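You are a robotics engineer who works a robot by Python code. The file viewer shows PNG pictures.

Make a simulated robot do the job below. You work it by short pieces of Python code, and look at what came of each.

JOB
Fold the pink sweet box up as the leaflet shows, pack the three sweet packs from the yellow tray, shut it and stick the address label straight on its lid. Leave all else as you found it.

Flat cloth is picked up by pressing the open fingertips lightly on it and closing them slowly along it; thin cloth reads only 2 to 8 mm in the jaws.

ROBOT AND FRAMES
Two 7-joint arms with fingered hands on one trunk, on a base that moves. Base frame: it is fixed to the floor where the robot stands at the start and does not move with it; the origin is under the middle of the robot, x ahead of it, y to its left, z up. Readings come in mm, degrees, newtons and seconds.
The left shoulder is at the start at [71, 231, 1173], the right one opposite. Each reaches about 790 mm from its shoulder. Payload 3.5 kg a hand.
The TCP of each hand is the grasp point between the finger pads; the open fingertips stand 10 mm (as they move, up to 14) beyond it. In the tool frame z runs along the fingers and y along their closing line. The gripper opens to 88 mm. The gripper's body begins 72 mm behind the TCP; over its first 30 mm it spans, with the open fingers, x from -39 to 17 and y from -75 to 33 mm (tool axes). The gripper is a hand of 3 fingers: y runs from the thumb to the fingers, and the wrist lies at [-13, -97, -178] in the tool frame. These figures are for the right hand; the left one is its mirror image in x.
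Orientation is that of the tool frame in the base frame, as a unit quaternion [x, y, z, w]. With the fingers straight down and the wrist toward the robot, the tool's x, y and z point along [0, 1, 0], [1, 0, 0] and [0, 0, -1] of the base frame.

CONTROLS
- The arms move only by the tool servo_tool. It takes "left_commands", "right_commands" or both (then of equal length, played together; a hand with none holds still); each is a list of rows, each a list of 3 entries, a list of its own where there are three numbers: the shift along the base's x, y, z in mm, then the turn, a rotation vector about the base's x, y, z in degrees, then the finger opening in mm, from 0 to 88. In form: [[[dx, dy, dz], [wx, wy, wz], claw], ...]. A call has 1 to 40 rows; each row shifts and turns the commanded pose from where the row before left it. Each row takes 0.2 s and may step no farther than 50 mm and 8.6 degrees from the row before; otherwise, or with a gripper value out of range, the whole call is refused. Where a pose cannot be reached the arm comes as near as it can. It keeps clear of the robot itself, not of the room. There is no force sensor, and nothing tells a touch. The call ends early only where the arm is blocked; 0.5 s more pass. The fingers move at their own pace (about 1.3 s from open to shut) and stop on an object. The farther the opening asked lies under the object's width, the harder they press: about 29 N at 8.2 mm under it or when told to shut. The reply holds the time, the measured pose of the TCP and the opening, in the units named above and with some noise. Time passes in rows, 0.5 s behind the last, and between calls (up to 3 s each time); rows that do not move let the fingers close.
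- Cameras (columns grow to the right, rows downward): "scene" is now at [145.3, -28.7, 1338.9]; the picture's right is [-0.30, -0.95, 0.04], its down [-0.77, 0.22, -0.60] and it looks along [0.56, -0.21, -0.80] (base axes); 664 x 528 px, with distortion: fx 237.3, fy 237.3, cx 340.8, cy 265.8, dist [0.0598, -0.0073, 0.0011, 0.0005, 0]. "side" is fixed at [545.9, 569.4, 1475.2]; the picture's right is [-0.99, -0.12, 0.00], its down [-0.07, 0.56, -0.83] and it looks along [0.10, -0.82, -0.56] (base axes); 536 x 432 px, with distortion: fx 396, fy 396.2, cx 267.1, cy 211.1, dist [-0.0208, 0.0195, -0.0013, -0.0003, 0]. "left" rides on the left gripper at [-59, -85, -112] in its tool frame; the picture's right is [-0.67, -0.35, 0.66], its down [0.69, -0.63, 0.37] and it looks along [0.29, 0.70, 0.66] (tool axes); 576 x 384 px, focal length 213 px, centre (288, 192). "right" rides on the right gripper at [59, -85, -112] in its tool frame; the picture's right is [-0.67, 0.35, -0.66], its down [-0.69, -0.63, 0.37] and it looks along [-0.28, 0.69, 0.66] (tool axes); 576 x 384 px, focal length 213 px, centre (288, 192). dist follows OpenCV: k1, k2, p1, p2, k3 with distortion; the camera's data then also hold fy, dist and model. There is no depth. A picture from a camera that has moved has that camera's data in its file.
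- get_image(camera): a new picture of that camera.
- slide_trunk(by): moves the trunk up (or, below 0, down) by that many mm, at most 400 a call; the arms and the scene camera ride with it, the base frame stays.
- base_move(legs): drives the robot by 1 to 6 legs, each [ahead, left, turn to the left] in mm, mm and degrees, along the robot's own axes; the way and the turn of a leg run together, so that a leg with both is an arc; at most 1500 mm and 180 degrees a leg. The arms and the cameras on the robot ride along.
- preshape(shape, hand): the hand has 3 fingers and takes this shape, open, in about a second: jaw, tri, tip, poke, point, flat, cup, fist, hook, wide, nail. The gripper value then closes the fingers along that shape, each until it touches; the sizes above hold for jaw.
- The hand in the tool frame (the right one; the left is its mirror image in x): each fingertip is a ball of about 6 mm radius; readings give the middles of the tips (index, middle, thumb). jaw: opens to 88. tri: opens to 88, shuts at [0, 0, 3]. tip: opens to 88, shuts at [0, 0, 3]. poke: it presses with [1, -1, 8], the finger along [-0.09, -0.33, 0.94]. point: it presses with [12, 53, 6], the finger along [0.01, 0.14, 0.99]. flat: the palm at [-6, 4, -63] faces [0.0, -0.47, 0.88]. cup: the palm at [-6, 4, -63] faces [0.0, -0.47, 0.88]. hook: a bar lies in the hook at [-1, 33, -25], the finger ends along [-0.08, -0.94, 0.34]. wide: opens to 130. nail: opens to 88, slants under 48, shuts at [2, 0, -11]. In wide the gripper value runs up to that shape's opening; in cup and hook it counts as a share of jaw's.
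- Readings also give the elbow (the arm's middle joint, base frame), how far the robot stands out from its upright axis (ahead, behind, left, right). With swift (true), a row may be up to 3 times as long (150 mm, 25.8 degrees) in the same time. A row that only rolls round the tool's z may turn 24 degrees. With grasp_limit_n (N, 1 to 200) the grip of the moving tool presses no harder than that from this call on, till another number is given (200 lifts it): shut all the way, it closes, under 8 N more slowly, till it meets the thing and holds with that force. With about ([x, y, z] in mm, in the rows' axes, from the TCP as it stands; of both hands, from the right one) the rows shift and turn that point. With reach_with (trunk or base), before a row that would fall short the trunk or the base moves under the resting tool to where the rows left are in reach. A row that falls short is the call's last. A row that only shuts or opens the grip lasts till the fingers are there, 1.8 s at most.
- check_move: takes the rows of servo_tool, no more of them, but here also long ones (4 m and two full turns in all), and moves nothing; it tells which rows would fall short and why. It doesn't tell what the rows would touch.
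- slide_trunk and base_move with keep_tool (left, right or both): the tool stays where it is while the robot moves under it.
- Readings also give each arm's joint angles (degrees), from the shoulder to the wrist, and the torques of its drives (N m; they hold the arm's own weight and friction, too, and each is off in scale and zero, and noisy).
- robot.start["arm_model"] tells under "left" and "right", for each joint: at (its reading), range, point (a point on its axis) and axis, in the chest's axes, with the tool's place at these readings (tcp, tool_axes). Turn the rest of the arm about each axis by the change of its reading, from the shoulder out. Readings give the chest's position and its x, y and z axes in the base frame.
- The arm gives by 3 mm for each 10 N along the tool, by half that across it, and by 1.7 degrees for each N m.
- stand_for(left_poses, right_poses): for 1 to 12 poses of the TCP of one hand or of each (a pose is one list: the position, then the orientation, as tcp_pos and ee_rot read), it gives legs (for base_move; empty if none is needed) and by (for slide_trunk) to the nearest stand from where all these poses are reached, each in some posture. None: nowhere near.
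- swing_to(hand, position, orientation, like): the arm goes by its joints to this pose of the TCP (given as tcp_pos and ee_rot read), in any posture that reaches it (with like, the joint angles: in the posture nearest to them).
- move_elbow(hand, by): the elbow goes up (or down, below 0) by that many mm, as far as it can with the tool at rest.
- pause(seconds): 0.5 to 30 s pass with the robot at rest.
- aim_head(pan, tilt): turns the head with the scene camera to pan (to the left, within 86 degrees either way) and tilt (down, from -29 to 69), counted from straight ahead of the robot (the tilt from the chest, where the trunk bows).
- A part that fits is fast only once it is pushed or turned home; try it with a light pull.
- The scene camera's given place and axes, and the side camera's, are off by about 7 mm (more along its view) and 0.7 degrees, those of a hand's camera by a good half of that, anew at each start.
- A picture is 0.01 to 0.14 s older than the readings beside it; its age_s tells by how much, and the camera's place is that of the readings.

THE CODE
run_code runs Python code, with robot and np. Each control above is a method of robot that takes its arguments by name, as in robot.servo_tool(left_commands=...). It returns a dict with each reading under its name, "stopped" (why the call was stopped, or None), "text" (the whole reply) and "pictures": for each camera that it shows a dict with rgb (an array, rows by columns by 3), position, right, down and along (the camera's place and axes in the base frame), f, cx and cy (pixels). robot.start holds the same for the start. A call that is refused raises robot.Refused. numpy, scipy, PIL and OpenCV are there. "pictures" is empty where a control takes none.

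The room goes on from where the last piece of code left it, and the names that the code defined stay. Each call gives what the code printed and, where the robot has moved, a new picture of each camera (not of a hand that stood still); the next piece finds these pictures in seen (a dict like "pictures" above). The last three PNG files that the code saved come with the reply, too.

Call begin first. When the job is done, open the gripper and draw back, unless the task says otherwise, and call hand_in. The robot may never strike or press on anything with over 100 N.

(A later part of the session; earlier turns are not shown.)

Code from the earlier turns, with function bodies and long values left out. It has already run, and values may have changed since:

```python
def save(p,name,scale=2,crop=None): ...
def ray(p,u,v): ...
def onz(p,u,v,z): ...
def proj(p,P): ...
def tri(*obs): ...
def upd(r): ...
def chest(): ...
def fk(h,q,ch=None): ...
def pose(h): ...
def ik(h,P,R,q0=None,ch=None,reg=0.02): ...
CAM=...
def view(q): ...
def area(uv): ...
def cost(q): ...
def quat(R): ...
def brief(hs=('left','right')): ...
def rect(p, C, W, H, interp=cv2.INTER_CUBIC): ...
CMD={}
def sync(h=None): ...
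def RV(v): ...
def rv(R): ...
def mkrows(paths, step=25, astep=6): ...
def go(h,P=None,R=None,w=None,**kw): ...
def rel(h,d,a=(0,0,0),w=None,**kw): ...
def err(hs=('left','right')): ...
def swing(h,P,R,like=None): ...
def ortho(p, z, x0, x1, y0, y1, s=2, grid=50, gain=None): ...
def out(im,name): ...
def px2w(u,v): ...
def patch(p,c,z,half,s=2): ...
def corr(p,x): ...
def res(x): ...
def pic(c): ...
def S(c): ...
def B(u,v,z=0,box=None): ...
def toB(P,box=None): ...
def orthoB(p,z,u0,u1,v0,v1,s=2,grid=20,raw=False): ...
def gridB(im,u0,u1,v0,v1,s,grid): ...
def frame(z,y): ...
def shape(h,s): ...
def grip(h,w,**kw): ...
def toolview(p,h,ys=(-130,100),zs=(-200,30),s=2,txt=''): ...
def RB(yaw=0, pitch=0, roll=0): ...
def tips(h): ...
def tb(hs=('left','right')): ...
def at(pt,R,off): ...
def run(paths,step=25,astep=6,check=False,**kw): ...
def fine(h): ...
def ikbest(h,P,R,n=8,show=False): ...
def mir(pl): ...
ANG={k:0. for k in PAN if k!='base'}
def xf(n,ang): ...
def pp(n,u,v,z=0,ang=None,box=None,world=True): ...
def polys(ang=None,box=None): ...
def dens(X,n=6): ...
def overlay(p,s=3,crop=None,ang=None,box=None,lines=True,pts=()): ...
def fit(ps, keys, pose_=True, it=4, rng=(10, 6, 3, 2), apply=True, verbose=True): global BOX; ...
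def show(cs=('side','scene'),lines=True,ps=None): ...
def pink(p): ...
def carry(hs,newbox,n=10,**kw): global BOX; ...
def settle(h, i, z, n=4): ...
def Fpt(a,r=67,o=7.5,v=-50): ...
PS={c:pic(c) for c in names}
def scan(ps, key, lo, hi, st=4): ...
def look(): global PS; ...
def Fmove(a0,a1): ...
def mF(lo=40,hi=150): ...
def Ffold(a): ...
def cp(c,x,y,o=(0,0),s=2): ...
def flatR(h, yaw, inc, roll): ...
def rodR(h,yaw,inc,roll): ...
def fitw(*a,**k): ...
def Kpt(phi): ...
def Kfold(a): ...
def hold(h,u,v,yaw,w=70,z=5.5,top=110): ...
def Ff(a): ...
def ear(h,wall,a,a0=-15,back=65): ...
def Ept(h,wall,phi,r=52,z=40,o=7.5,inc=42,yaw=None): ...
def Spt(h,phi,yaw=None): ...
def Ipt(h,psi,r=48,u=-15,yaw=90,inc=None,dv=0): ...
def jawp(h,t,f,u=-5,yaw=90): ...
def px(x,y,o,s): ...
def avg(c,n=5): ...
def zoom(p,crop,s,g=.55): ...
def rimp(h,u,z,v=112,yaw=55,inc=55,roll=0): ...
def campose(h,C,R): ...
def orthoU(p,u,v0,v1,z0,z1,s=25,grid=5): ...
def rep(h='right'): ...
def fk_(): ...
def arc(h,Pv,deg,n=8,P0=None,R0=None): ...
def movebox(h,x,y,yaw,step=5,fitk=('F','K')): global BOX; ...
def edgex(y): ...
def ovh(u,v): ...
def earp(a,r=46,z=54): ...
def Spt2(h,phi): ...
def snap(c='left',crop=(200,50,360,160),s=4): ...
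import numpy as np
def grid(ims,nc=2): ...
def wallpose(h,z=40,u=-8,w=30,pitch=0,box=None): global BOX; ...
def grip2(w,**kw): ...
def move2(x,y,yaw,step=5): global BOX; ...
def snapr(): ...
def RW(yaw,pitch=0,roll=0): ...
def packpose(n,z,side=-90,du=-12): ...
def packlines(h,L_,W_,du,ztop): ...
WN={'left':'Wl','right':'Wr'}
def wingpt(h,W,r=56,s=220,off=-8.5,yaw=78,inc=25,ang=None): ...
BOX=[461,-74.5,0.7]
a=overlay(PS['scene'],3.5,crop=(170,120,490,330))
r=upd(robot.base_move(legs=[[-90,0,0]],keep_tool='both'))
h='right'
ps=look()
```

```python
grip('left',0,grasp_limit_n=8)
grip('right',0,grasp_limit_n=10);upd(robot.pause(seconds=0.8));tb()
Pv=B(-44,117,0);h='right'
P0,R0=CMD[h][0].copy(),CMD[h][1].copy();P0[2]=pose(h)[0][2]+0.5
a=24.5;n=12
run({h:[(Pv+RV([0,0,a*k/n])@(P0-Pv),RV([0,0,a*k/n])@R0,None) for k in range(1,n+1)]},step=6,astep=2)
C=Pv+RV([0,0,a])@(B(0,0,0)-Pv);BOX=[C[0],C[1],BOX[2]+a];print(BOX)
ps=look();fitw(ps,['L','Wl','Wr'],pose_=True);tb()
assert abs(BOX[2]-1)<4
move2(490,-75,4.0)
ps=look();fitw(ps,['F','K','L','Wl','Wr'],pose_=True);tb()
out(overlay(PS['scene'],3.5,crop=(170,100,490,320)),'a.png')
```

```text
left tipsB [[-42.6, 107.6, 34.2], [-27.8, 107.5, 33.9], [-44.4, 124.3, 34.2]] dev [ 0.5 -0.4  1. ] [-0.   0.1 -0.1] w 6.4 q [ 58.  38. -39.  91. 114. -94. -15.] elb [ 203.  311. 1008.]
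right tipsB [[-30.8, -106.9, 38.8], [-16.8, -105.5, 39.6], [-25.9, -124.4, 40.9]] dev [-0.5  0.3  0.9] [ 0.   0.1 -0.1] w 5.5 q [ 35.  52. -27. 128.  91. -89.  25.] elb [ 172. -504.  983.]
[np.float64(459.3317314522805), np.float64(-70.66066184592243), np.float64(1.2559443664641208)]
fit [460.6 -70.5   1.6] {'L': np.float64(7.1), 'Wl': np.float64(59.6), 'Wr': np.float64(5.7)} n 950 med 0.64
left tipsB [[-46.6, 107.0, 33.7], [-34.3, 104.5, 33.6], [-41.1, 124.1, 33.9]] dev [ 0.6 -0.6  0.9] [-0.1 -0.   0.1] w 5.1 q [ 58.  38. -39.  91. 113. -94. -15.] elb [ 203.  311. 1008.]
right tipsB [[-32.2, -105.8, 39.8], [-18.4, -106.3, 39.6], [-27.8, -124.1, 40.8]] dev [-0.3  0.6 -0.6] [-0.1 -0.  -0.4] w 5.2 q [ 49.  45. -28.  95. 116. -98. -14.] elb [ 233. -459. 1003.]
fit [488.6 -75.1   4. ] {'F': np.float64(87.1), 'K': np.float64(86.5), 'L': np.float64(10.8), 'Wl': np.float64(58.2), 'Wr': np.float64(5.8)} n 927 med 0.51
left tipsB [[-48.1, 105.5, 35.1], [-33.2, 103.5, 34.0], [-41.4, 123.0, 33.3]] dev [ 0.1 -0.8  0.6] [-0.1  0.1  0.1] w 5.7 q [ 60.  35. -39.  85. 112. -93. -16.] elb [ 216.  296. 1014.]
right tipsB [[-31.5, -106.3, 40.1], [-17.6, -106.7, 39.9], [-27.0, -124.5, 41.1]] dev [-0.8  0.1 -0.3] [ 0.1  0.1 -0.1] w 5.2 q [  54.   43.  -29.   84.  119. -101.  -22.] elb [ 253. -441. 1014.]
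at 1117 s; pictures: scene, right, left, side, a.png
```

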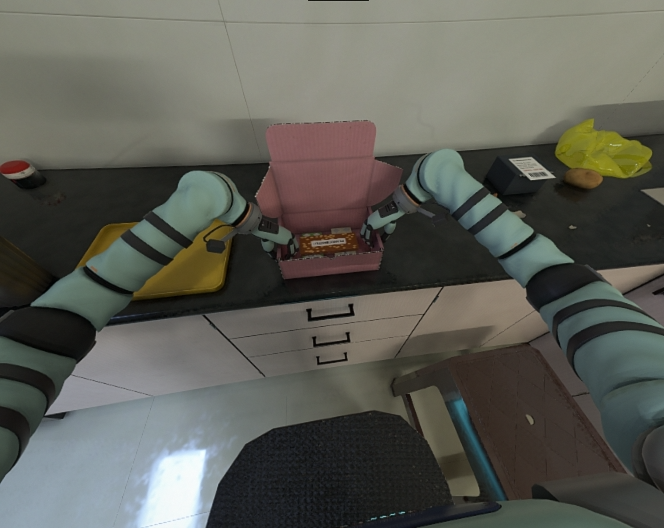

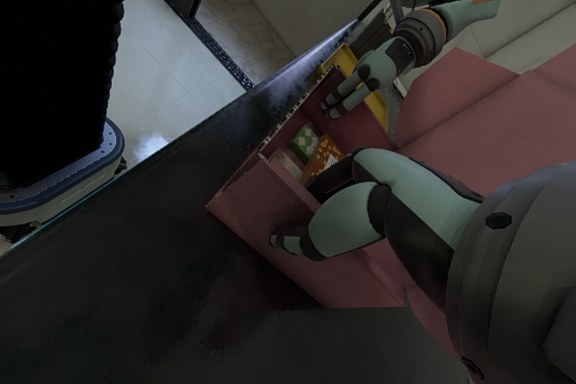

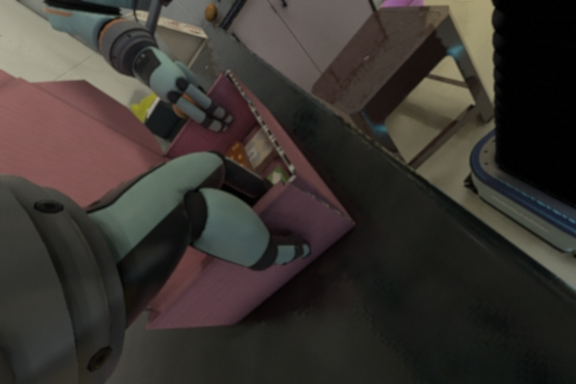

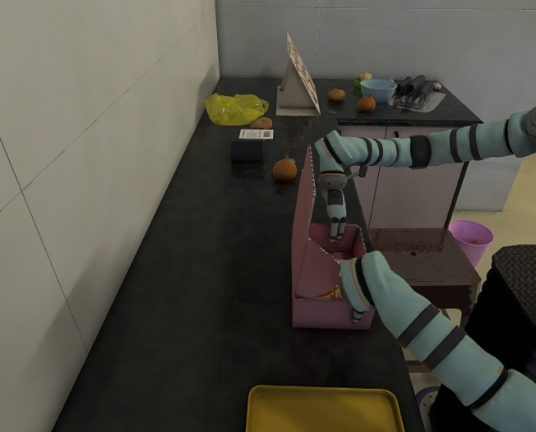

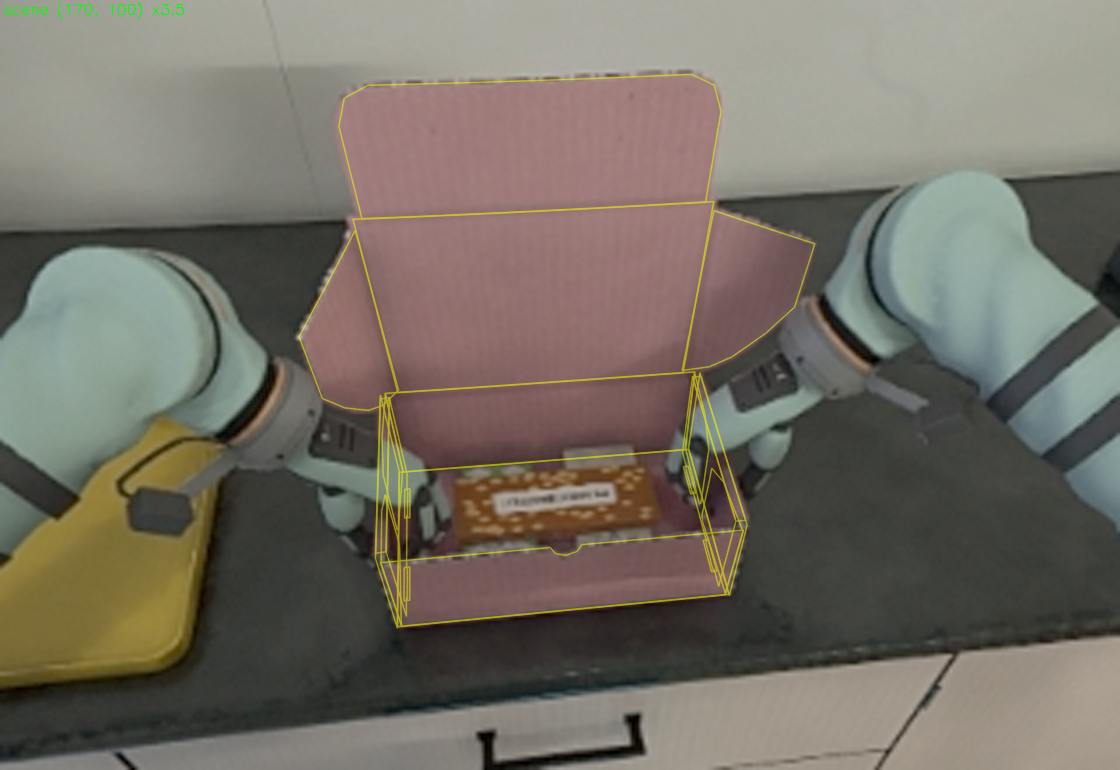

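```python
h='right'
go(h,CMD[h][0]+[0,0,-3],step=2)
for w in (10,18,32): grip(h,w)
go(h,B(-27,-115,115),step=10)
print(CAM)
# camera low on the right side, looking at the wing root
def aimcam(h,C,T,R0):
    al=np.array([-0.28,0.69,0.66]) if h=='right' else np.array([0.29,0.70,0.66])
    return campose(h,C,R0)
R=RB(70,25)
P,R=campose(h,B(-10,-330,110),R);print(toB(P));q,e=ik(h,P,R);print(q.round(0),e)
run({h:[(B(-25,-215,140),RB(80,10),None),(P,R,None)]},step=20)
pr=avg('right',4);ps=look();fitw(ps,['K','L','Wl','Wr'],pose_=True)
c=proj(pr,np.array([B(74,-115,80)]))[0];print(c)
cr=(int(c[0]-50),int(c[1]-45),int(c[0]+50),int(c[1]+45))
out(zoom(pr,cr,10),'a.png');out(zoom(pr,(0,0,576,384),2),'b.png')
```

```text
{'right': (array([  59.,  -85., -112.]), array([[-0.7, -0.7, -0.3],
       [ 0.3, -0.6,  0.7],
       [-0.7,  0.4,  0.7]])), 'left': (array([ -59.,  -85., -112.]), array([[-0.7,  0.7,  0.3],
       [-0.3, -0.6,  0.7],
       [ 0.7,  0.4,  0.7]]))}
[  88.  -233.3   44.4]
[ 61.  40. -14.  34. 133. -96. -56.] 0.03799814440178097
fit [489.5 -76.4   3.7] {'K': np.float64(87.0), 'L': np.float64(10.3), 'Wl': np.float64(58.0), 'Wr': np.float64(6.9)} n 965 med 0.54
[279.6 122. ]
at 1126 s; pictures: scene, right, side, a.png, b.png
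```

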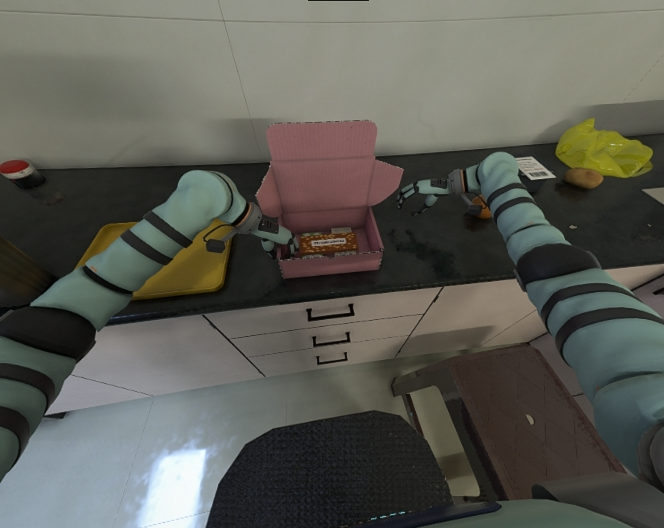

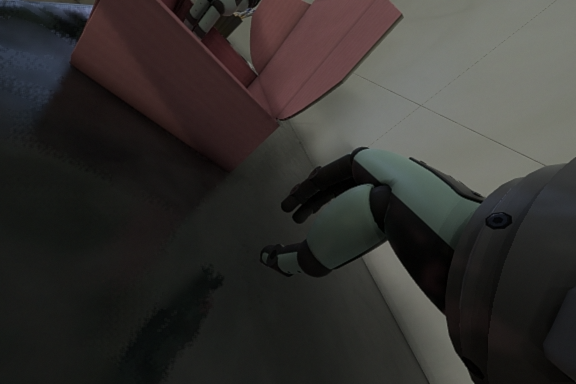

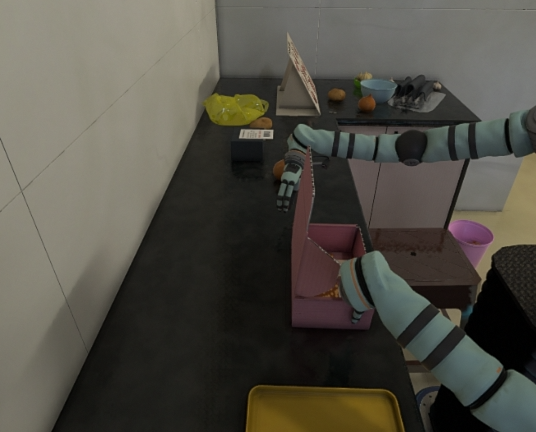

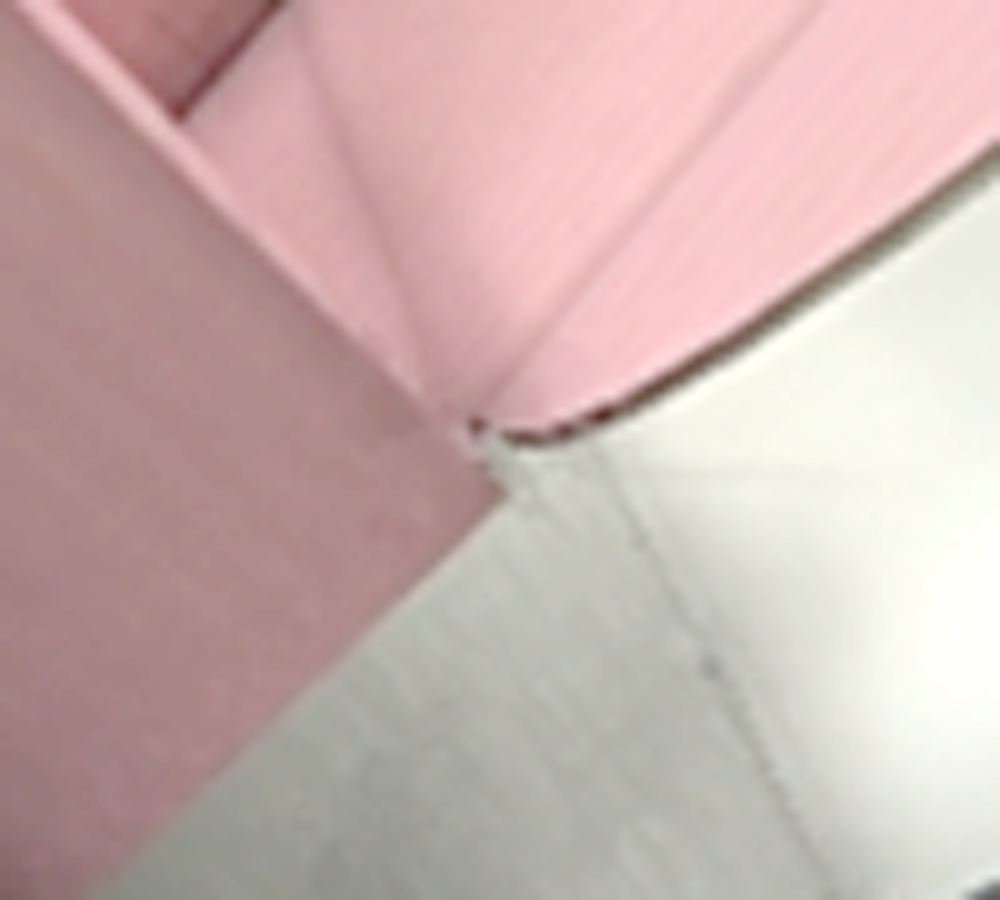

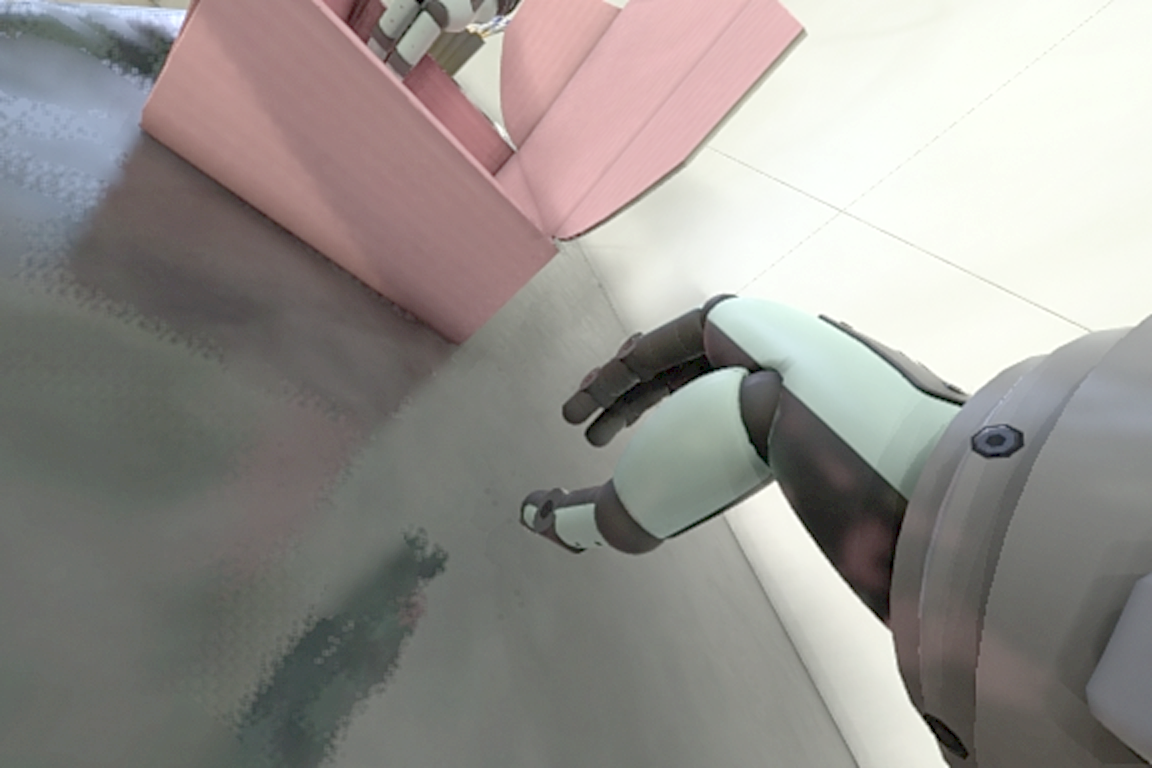

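```python
BOX=[489,-75.7,3.8];ANG.update(K=87,L=10.3,Wr=6.5,Wl=58.5,F=86)
h='right'
go(h,B(40,-260,150),RB(80,25),step=20);shape(h,'point');grip(h,0,grasp_limit_n=25)
h='left'
go(h,CMD[h][0]+[0,0,-2],step=2)
for w in (11,18,32): grip(h,w)
go(h,B(-48,115,115),step=10)
r=upd(robot.base_move(legs=[[70,0,0]],keep_tool='both'));print(r['stopped'],r['robot x, y, heading']);sync('left');sync('right');CMD['right'][2]=0.;CMD['left'][2]=32.
for z in (115,42):
    q,e=ik(h,B(-48,-115,z),RB(-90));print(q.round(0),round(e,1),np.array(fk(h,q)[2]).round(0)[[3,5]].tolist())
run({h:[(B(-55,60,120),RB(-90),32),(B(-48,-115,115),RB(-90),32)]},step=20);fine(h)
ps=look();fitw(ps,['L','Wl','Wr'],pose_=True);tb()
out(overlay(PS['scene'],3.5,crop=(170,100,490,320)),'a.png');out(overlay(PS['side'],5,crop=(240,130,420,340)),'b.png')
```

```text
None [-6.4, -66.7, 4.8]
[ 80.  11. -50.  81. 100. -87.  10.] 0.0 [[341.0, 154.0, 1063.0], [455.0, -96.0, 1145.0]]
[ 72.   8. -53.  78.  92. -81.   3.] 0.0 [[323.0, 153.0, 1019.0], [455.0, -96.0, 1072.0]]
fit [488.9 -75.7   3.6] {'L': np.float64(10.2), 'Wl': np.float64(69.0), 'Wr': np.float64(8.7)} n 936 med 0.62
left tipsB [[-51.7, -136.5, 111.0], [-38.4, -137.0, 111.6], [-47.3, -92.9, 111.3]] dev [ 0.3 -0.2 -0.3] [-0.  -0.   0.1] w 30.8 q [ 80.  12. -51.  82. 100. -87.  11.] elb [ 340.  157. 1068.]
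right tipsB [[37.0, -211.1, 173.3], [42.8, -286.6, 191.2], [27.1, -244.5, 183.0]] dev [-1.   0.7 -2.5] [0. 0. 0.] w 0.2 q [  42.   56.   -3.   78.  148. -108.  -28.] elb [ 264. -511. 1032.]
at 1141 s; pictures: scene, right, left, side, a.png, b.png
```

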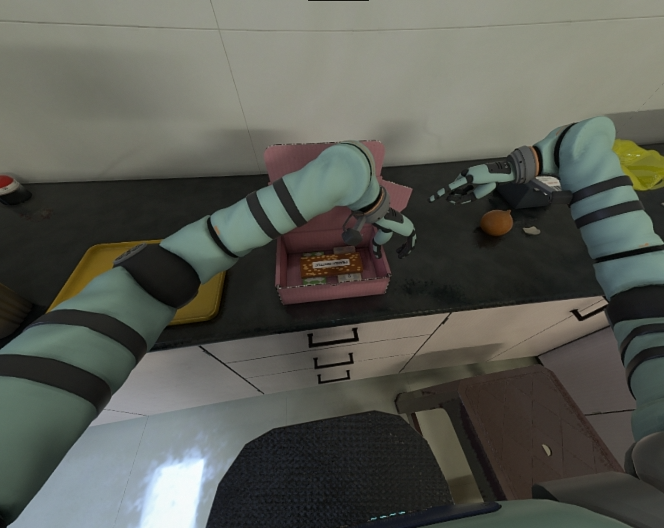

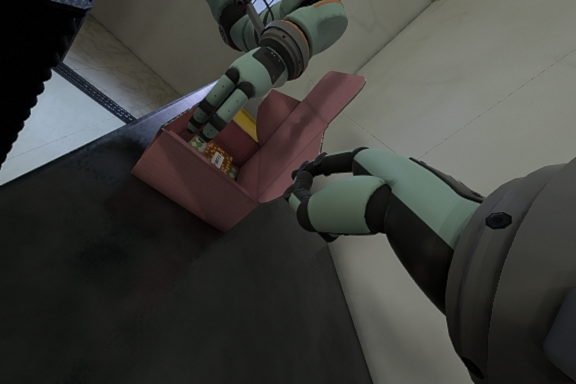

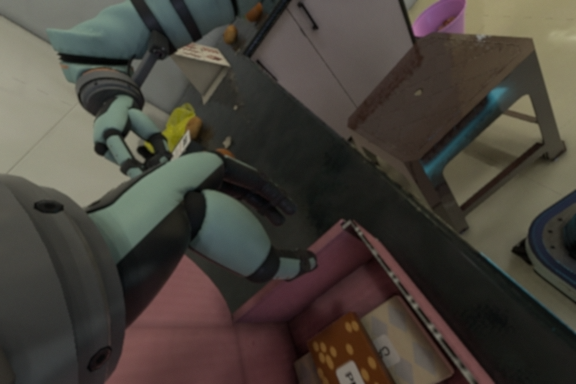

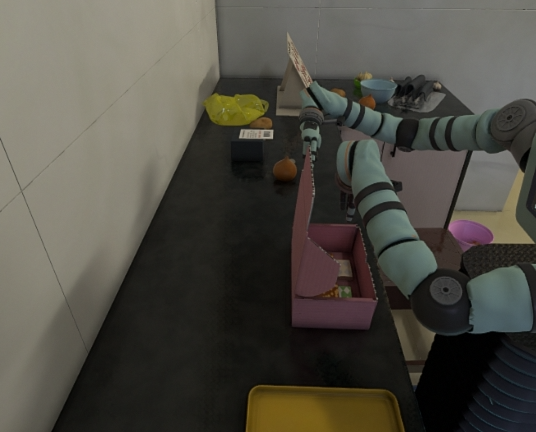

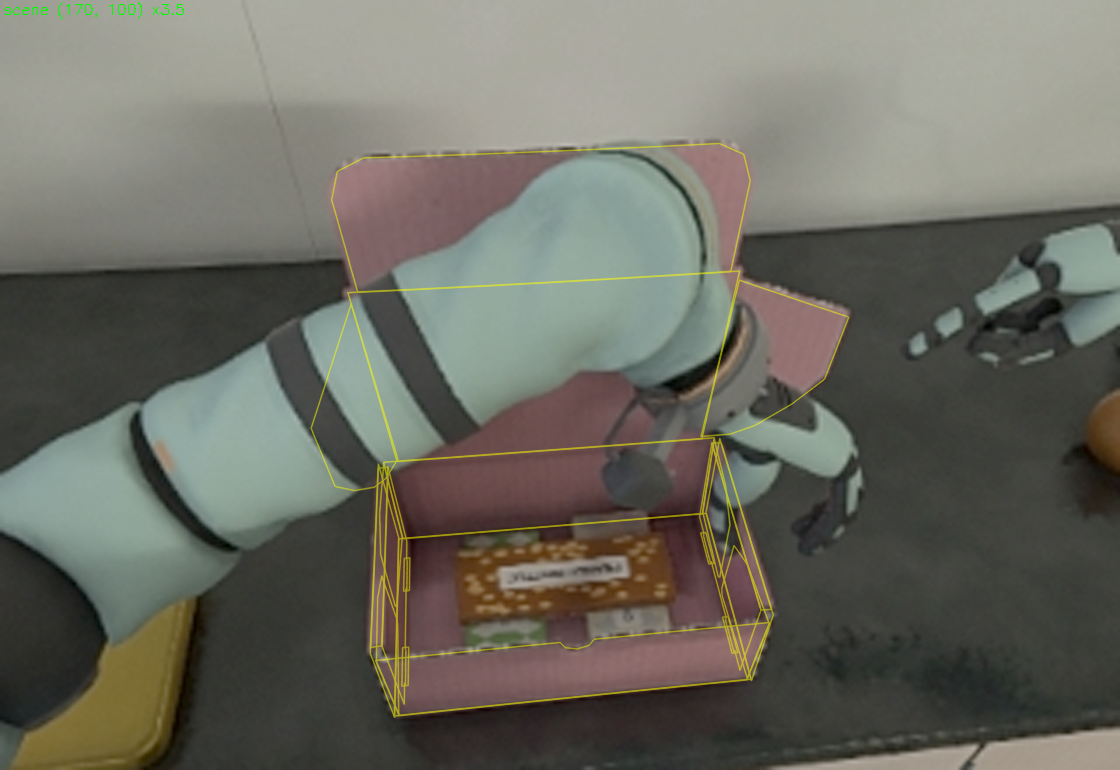

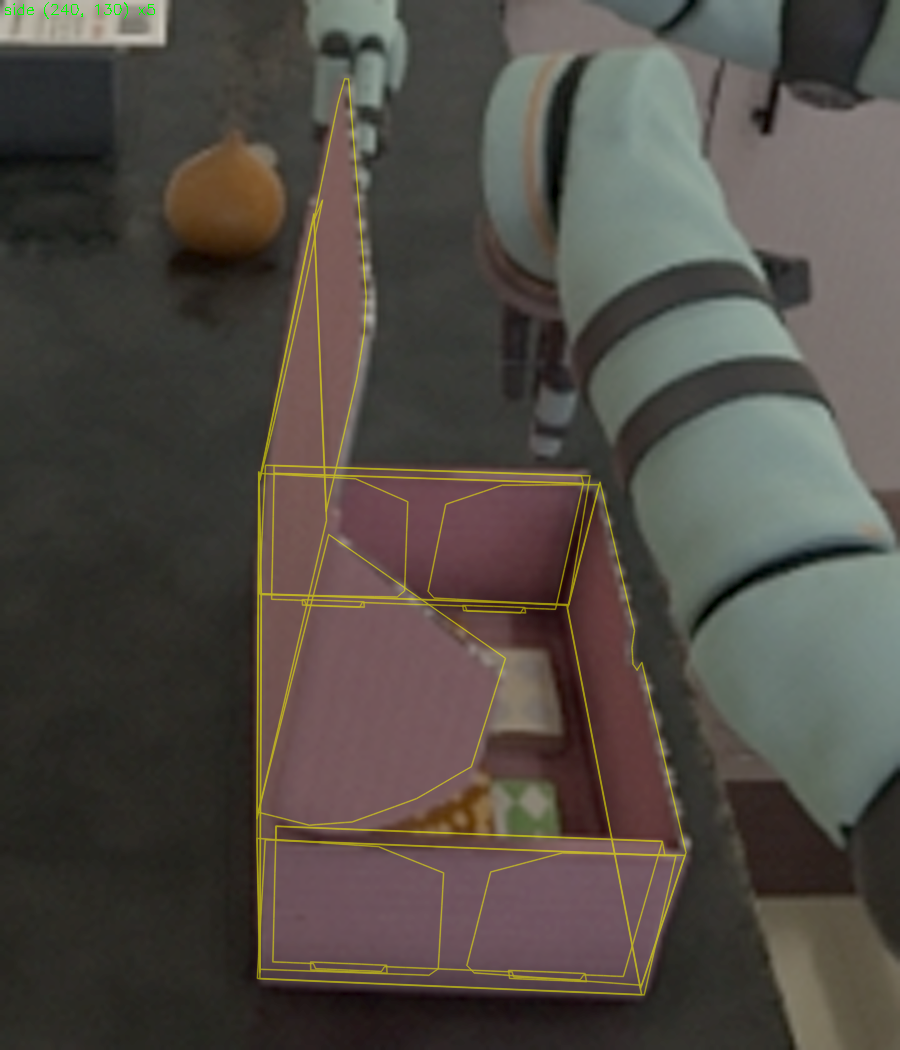

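```python
ANG['Wl']=58.5;ANG['Wr']=7
h='left'
go(h,B(-48,-115,43),step=10);fine(h)
grip(h,0,grasp_limit_n=15);upd(robot.pause(seconds=0.6));go(h,CMD[h][0]+[0,0,-4],step=2);tb([h])
h='right'
run({h:[(*wingpt(h,0,115,s=216,off=-24),None),(*wingpt(h,0,60,s=216,off=-18),None)]},step=15);fine(h)
def wstep(h,Ws,Lg,r=58):
    b0=list(BOX)
    run({h:[(*wingpt(h,W,r,s=216,ang={'L':Lg}),None) for W in Ws]},step=5)
    ps=look();ANG[WN[h]]=Ws[-1]-8
    fitw(ps,['L',WN[h]],pose_=False);fit(ps,['L',WN[h]],pose_=True,apply=False);tb()
wstep(h,(5,15,25,35,45),10.3)
out(overlay(PS['scene'],3.5,crop=(170,100,490,320)),'a.png');out(overlay(PS['right'],2),'b.png')
```

```text
left tipsB [[-55.0, -121.1, 38.1], [-38.3, -122.5, 38.2], [-49.0, -105.2, 39.0]] dev [ 0.6 -0.2  2.9] [-0.1 -0.1 -0.1] w 3.1 q [ 72.   9. -53.  79.  92. -81.   4.] elb [ 322.  156. 1022.]
fit [488.9 -75.7   3.6] {'L': np.float64(16.9), 'Wr': np.float64(35.7)} n 759 med 0.58
fit [488.8 -75.4   3.1] {'L': np.float64(16.8), 'Wr': np.float64(35.3)} n 771 med 0.6
left tipsB [[-57.0, -122.2, 38.4], [-40.9, -123.8, 39.8], [-48.7, -106.0, 39.9]] dev [-0.5 -0.9  3.4] [ 0.2  0.  -0.2] w 3.2 q [ 72.   9. -53.  79.  93. -82.   4.] elb [ 322.  156. 1022.]
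right tipsB [[35.3, -152.8, 132.4], [39.2, -229.3, 133.7], [25.4, -185.7, 134.9]] dev [ 1.3  0.5 -2.3] [ 0.4  0.2 -0.3] w 80.6 q [ 34.  43.   1.  83. 141. -95. -38.] elb [ 246. -476.  960.]
at 1154 s; pictures: scene, right, left, side, a.png, b.png
```

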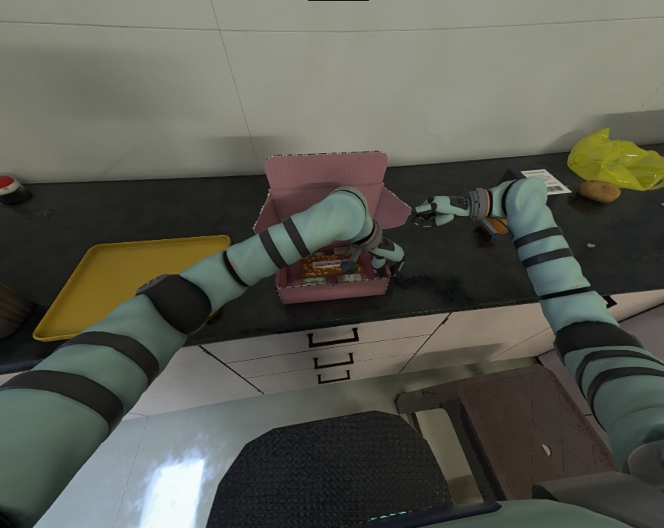

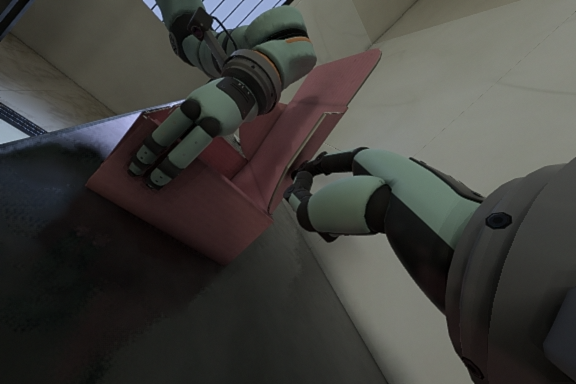

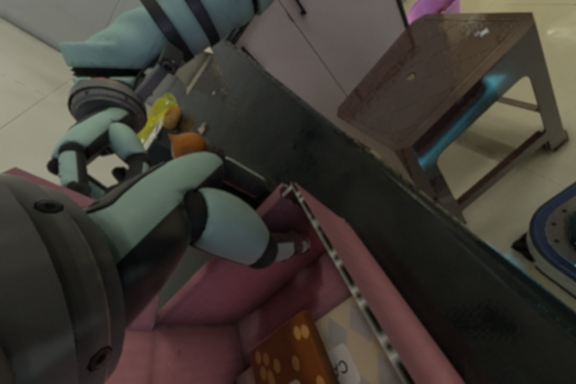

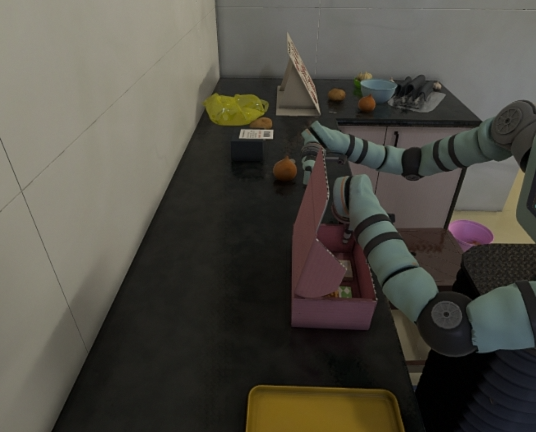

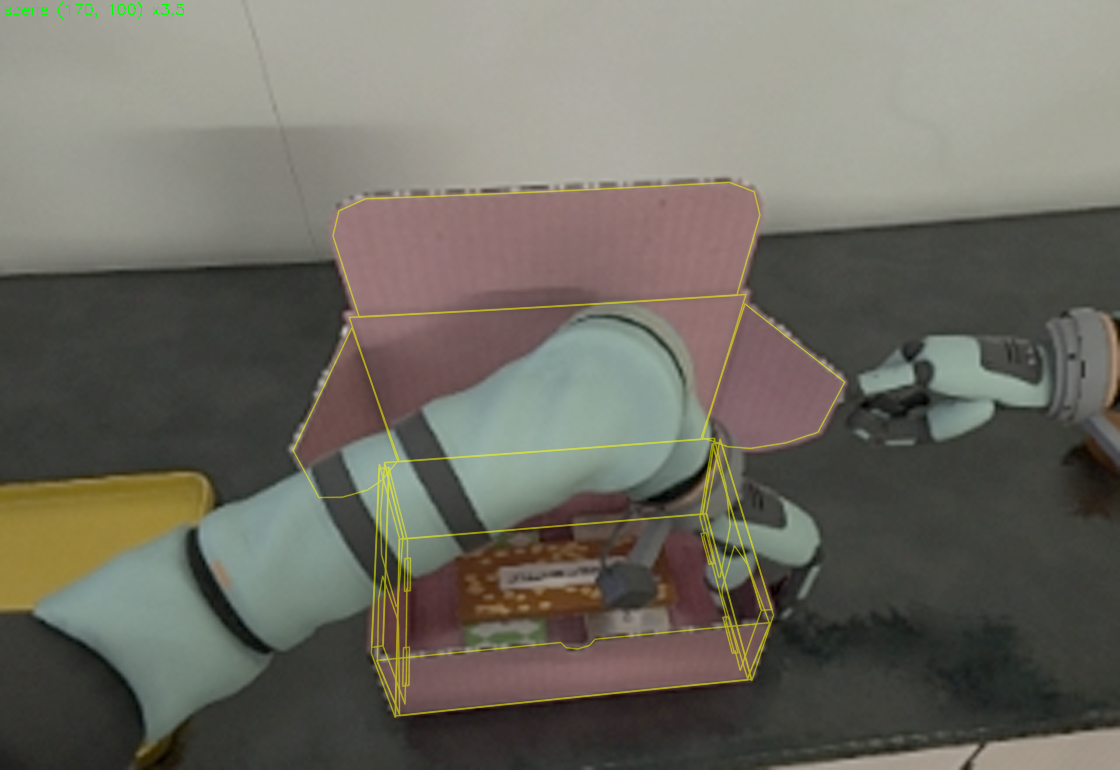

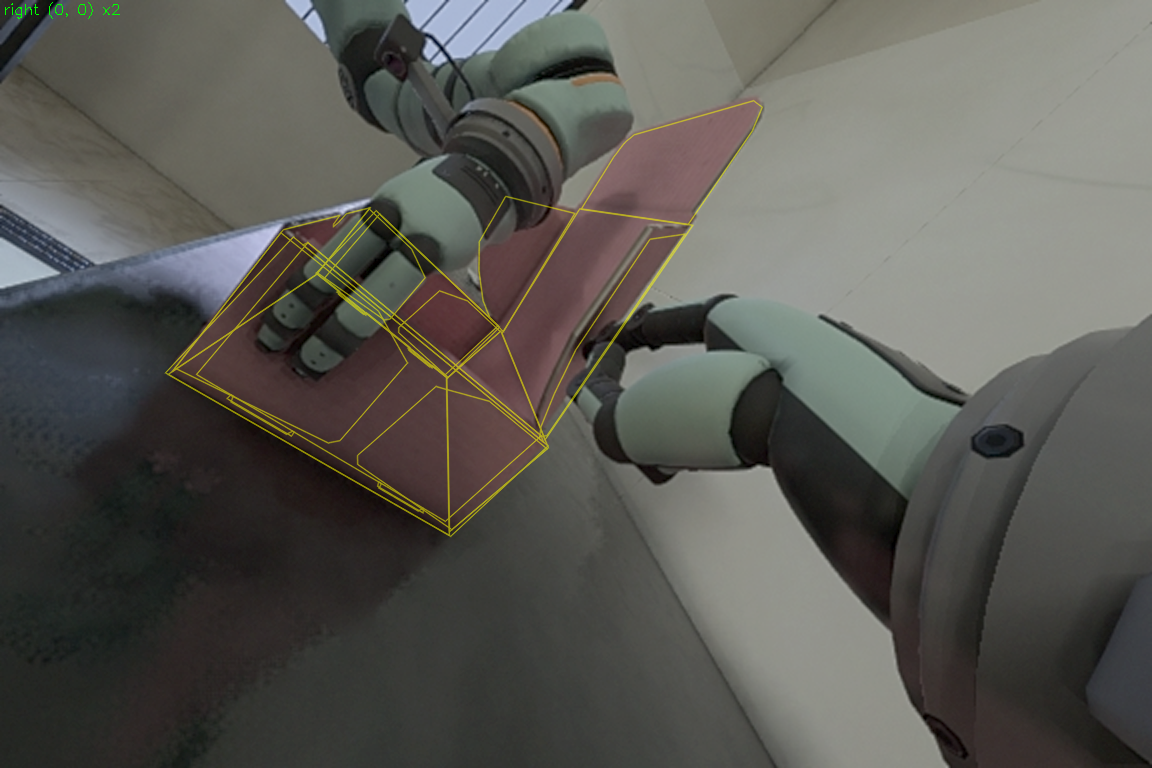

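```python
h='right'
wstep(h,(55,65,75),12,r=56)
assert abs(ANG['Wr']-72)<12
wstep(h,(85,92,99),11,r=54)
a=overlay(PS['right'],2)
run({h:[(*wingpt(h,W,54,s=216,ang={'L':10}),None) for W in (88,76,64,52)]},step=5)
go(h,*wingpt(h,52,54,off=-45,ang={'L':10}),step=15)
ps=look();ANG.update(Wr=62,L=10);fitw(ps,['L','Wr'],pose_=False);fit(ps,['L','Wr'],pose_=True,apply=False)
out(a,'a.png');out(overlay(PS['scene'],3.5,crop=(170,100,490,320)),'b.png')
```

```text
fit [488.9 -75.7   3.6] {'L': np.float64(15.8), 'Wr': np.float64(75.9)} n 712 med 0.52
fit [488.6 -75.3   3. ] {'L': np.float64(15.7), 'Wr': np.float64(76.0)} n 733 med 0.47
left tipsB [[-55.1, -123.0, 38.5], [-41.3, -123.7, 39.7], [-49.0, -105.9, 39.8]] dev [-0.9 -0.8  3.3] [ 0.2  0.  -0.4] w 3.2 q [ 72.   9. -53.  79.  93. -81.   4.] elb [ 322.  156. 1022.]
right tipsB [[17.8, -127.0, 130.4], [21.9, -204.4, 129.5], [7.9, -160.9, 130.6]] dev [ 1.9  0.8 -2.6] [0.5 0.1 0.1] w 0.2 q [ 31.  41.   1.  90. 137. -91. -36.] elb [ 232. -472.  946.]
fit [488.9 -75.7   3.6] {'L': np.float64(12.8), 'Wr': np.float64(101.5)} n 720 med 0.6
fit [489.1 -75.1   3.1] {'L': np.float64(12.9), 'Wr': np.float64(101.3)} n 713 med 0.46
left tipsB [[-55.1, -123.0, 38.5], [-41.3, -123.7, 39.7], [-49.0, -105.9, 39.8]] dev [-0.9 -0.8  3.3] [ 0.2  0.  -0.4] w 3.2 q [ 72.   9. -53.  79.  93. -81.   4.] elb [ 322.  156. 1022.]
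right tipsB [[18.4, -106.7, 131.0], [20.8, -182.6, 132.9], [6.8, -139.1, 133.9]] dev [ 2.2 -0.2 -0.1] [ 0.2 -0.   0. ] w 80.6 q [ 31.  40.  -1.  92. 134. -88. -35.] elb [ 232. -466.  942.]
fit [488.9 -75.7   3.6] {'L': np.float64(10.1), 'Wr': np.float64(65.6)} n 821 med 0.7
fit [489.8 -75.3   3.7] {'L': np.float64(10.4), 'Wr': np.float64(64.7)} n 821 med 0.68
at 1161 s; pictures: scene, right, side, a.png, b.png
```

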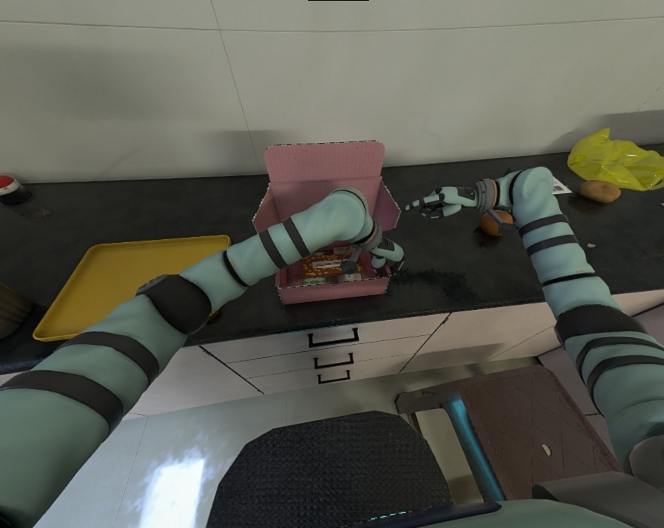

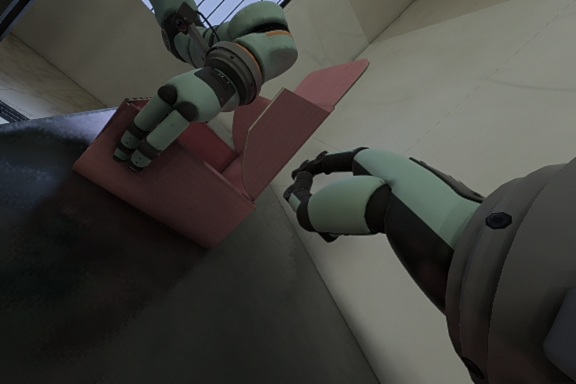

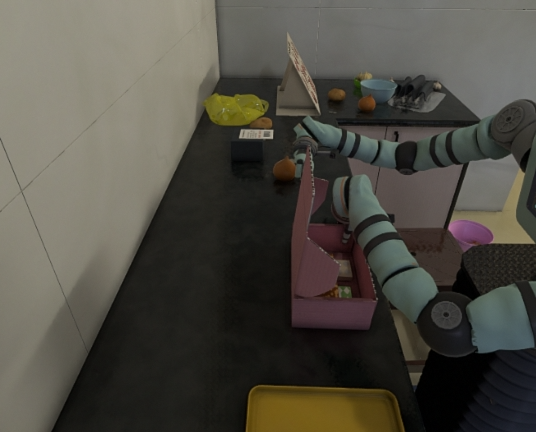

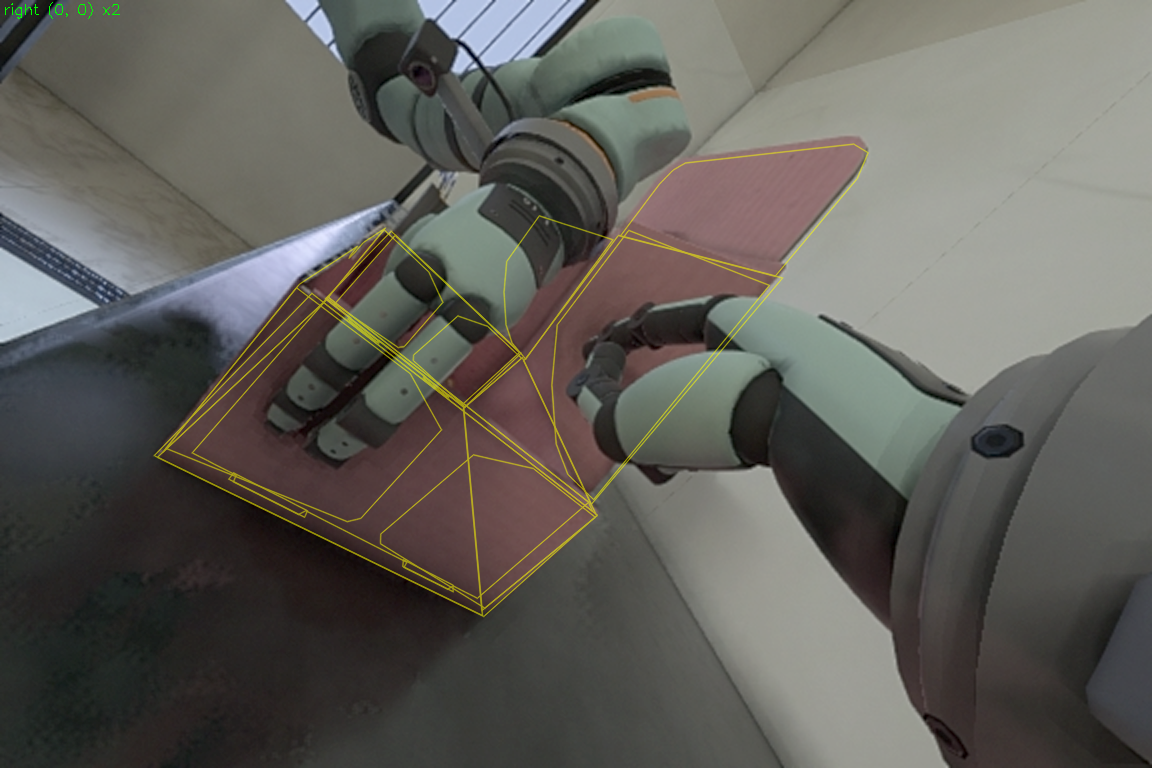

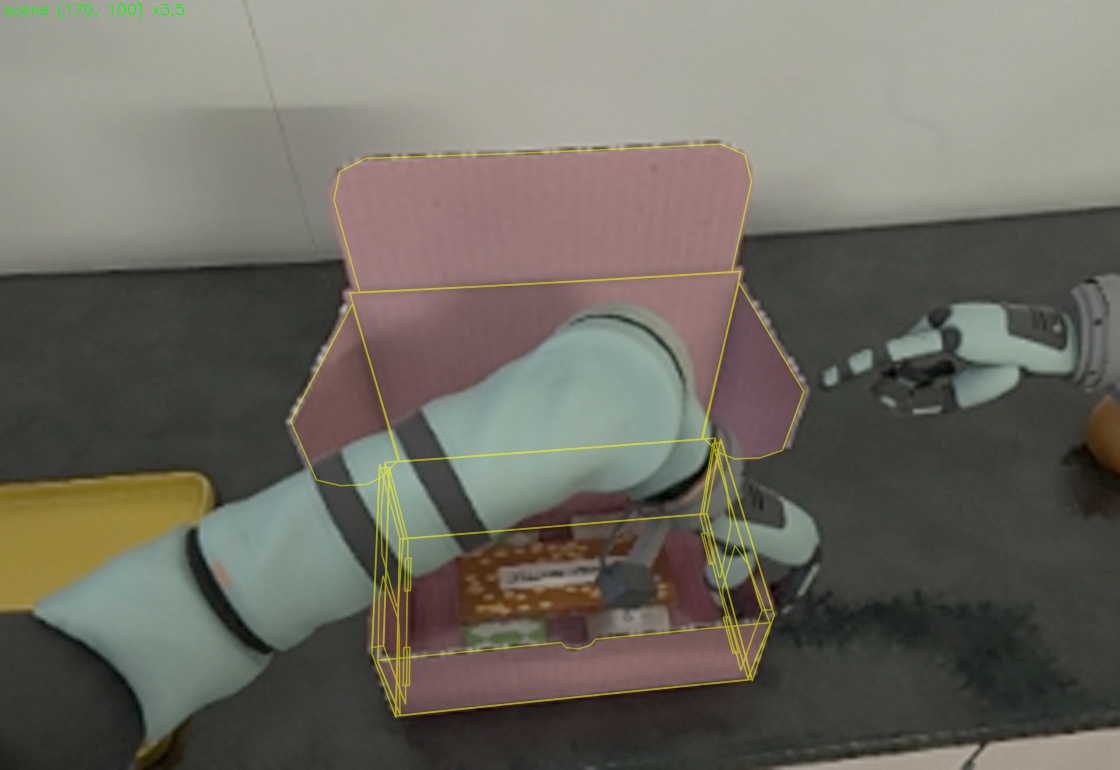

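```python
BOX=[489.3,-75.5,3.6];ANG.update(L=10.2,Wr=65)
h='left'
go(h,CMD[h][0]+[0,0,-1],step=2)
for w in (10,18,30): grip(h,w)
go(h,B(-52,-115,110),step=10)
run({h:[(B(-75,-60,125),None,None),(B(-85,120,140),None,None),(B(-60,230,150),RB(-60,20),None)]},step=20)
h='right'
go(h,B(20,-230,200),step=20);shape(h,'jaw')
def flapP(h,T,r=58,v=0,lag=0,roll=25,w=None,L=None,p=None,off=-1.25):
    ang={'T':T}
    if L is not None: ang['L']=L
    al=ANG['K']+(ANG['L'] if L is None else L)+T-90
    if p is None: p=np.interp(al,[0,30,70,120],[20,35,65,90])
    R=RB(0,p,roll*(1 if h=='right' else -1))
    return (pp('T',294+r,v,off,ang=ang)-R@[0,0,3],R,w)
for roll in (0,25,40):
  q=None
  for T,r_ in ((0,100),(0,58),(30,58),(60,58),(90,58),(108,58)):
    P,R,_=flapP(h,T,r_,roll=roll);q,e=ik(h,P,R,q0=q);print(roll,T,toB(P).round(0),q.round(0),round(e,1),np.array(fk(h,q)[2]).round(0)[[3,5]].tolist())
ps=look();fitw(ps,['F','K','L','Wl','Wr','T'],pose_=True,apply=False)
```

```text
0 0 [ 47.  -0. 320.] [  83.   29.  -32.  112.   84. -149.  118.] 0.1 [[390.0, -318.0, 1115.0], [377.0, -95.0, 1296.0]]
0 0 [ 52.  -0. 278.] [  78.   30.  -35.  114.   75. -141.  114.] 0.0 [[383.0, -329.0, 1088.0], [382.0, -95.0, 1254.0]]
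0 30 [ 23.  -0. 266.] [  73.   34.  -46.  128.   55. -138.  119.] 0.0 [[374.0, -354.0, 1068.0], [325.0, -99.0, 1191.0]]
0 60 [  4.   0. 242.] [  73.   39.  -71.  133.   22. -135.  131.] 0.0 [[368.0, -377.0, 1068.0], [292.0, -101.0, 1089.0]]
0 90 [ -0.  -0. 211.] [  72.   38.  -86.  125.    0. -137.  142.] 0.0 [[365.0, -375.0, 1054.0], [296.0, -100.0, 1003.0]]
0 108 [  4.  -0. 193.] [  71.   36.  -92.  117.  -10. -138.  149.] 0.0 [[362.0, -369.0, 1043.0], [313.0, -99.0, 956.0]]
25 0 [ 47.  -1. 319.] [  68.   25.  -15.  119.   70. -122.   99.] 0.0 [[368.0, -333.0, 1040.0], [390.0, -170.0, 1276.0]]
25 0 [ 52.  -1. 278.] [  62.   25.  -17.  120.   63. -115.   94.] 0.0 [[352.0, -343.0, 1009.0], [396.0, -169.0, 1234.0]]
25 30 [ 23.  -1. 266.] [ 52.  30. -25. 133.  38. -98.  90.] 0.0 [[320.0, -377.0, 973.0], [344.0, -173.0, 1174.0]]
25 60 [  4.  -1. 242.] [ 41.  38. -40. 136.  -7. -71.  93.] 0.0 [[274.0, -428.0, 949.0], [316.0, -174.0, 1078.0]]
25 90 [ -0.  -1. 211.] [ 37.  41. -50. 128. -46. -60. 113.] 0.0 [[252.0, -447.0, 942.0], [323.0, -174.0, 999.0]]
25 108 [  5.  -1. 193.] [ 37.  41. -55. 120. -66. -62. 129.] 0.0 [[252.0, -446.0, 942.0], [340.0, -173.0, 955.0]]
40 0 [ 47.  -2. 319.] [  60.   24.   -8.  120.   68. -105.   90.] 0.1 [[348.0, -342.0, 1002.0], [404.0, -207.0, 1250.0]]
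40 0 [ 52.  -2. 277.] [ 54.  23.  -9. 121.  62. -98.  85.] 0.0 [[327.0, -346.0, 971.0], [409.0, -207.0, 1208.0]]
40 30 [ 24.  -2. 266.] [ 42.  22. -13. 131.  42. -79.  72.] 0.0 [[280.0, -363.0, 925.0], [364.0, -210.0, 1153.0]]
40 60 [  5.  -2. 242.] [ 26.  22. -19. 132.  13. -40.  54.] 0.0 [[206.0, -383.0, 881.0], [344.0, -211.0, 1066.0]]
40 90 [  0.  -2. 211.] [ 17.  18. -20. 124.  -5.  -7.  39.] 0.0 [[158.0, -373.0, 860.0], [353.0, -210.0, 994.0]]
40 108 [  5.  -2. 193.] [ 16.  16. -20. 116. -12.  12.  29.] 0.0 [[148.0, -361.0, 855.0], [371.0, -209.0, 954.0]]
fit [489.4 -75.7   3.3] {'F': np.float64(86.3), 'K': np.float64(87.0), 'L': np.float64(10.7), 'Wl': np.float64(58.2), 'Wr': np.float64(65.6), 'T': np.float64(-1.5)} n 1189 med 0.67
at 1174 s; pictures: scene, right, left, side
```

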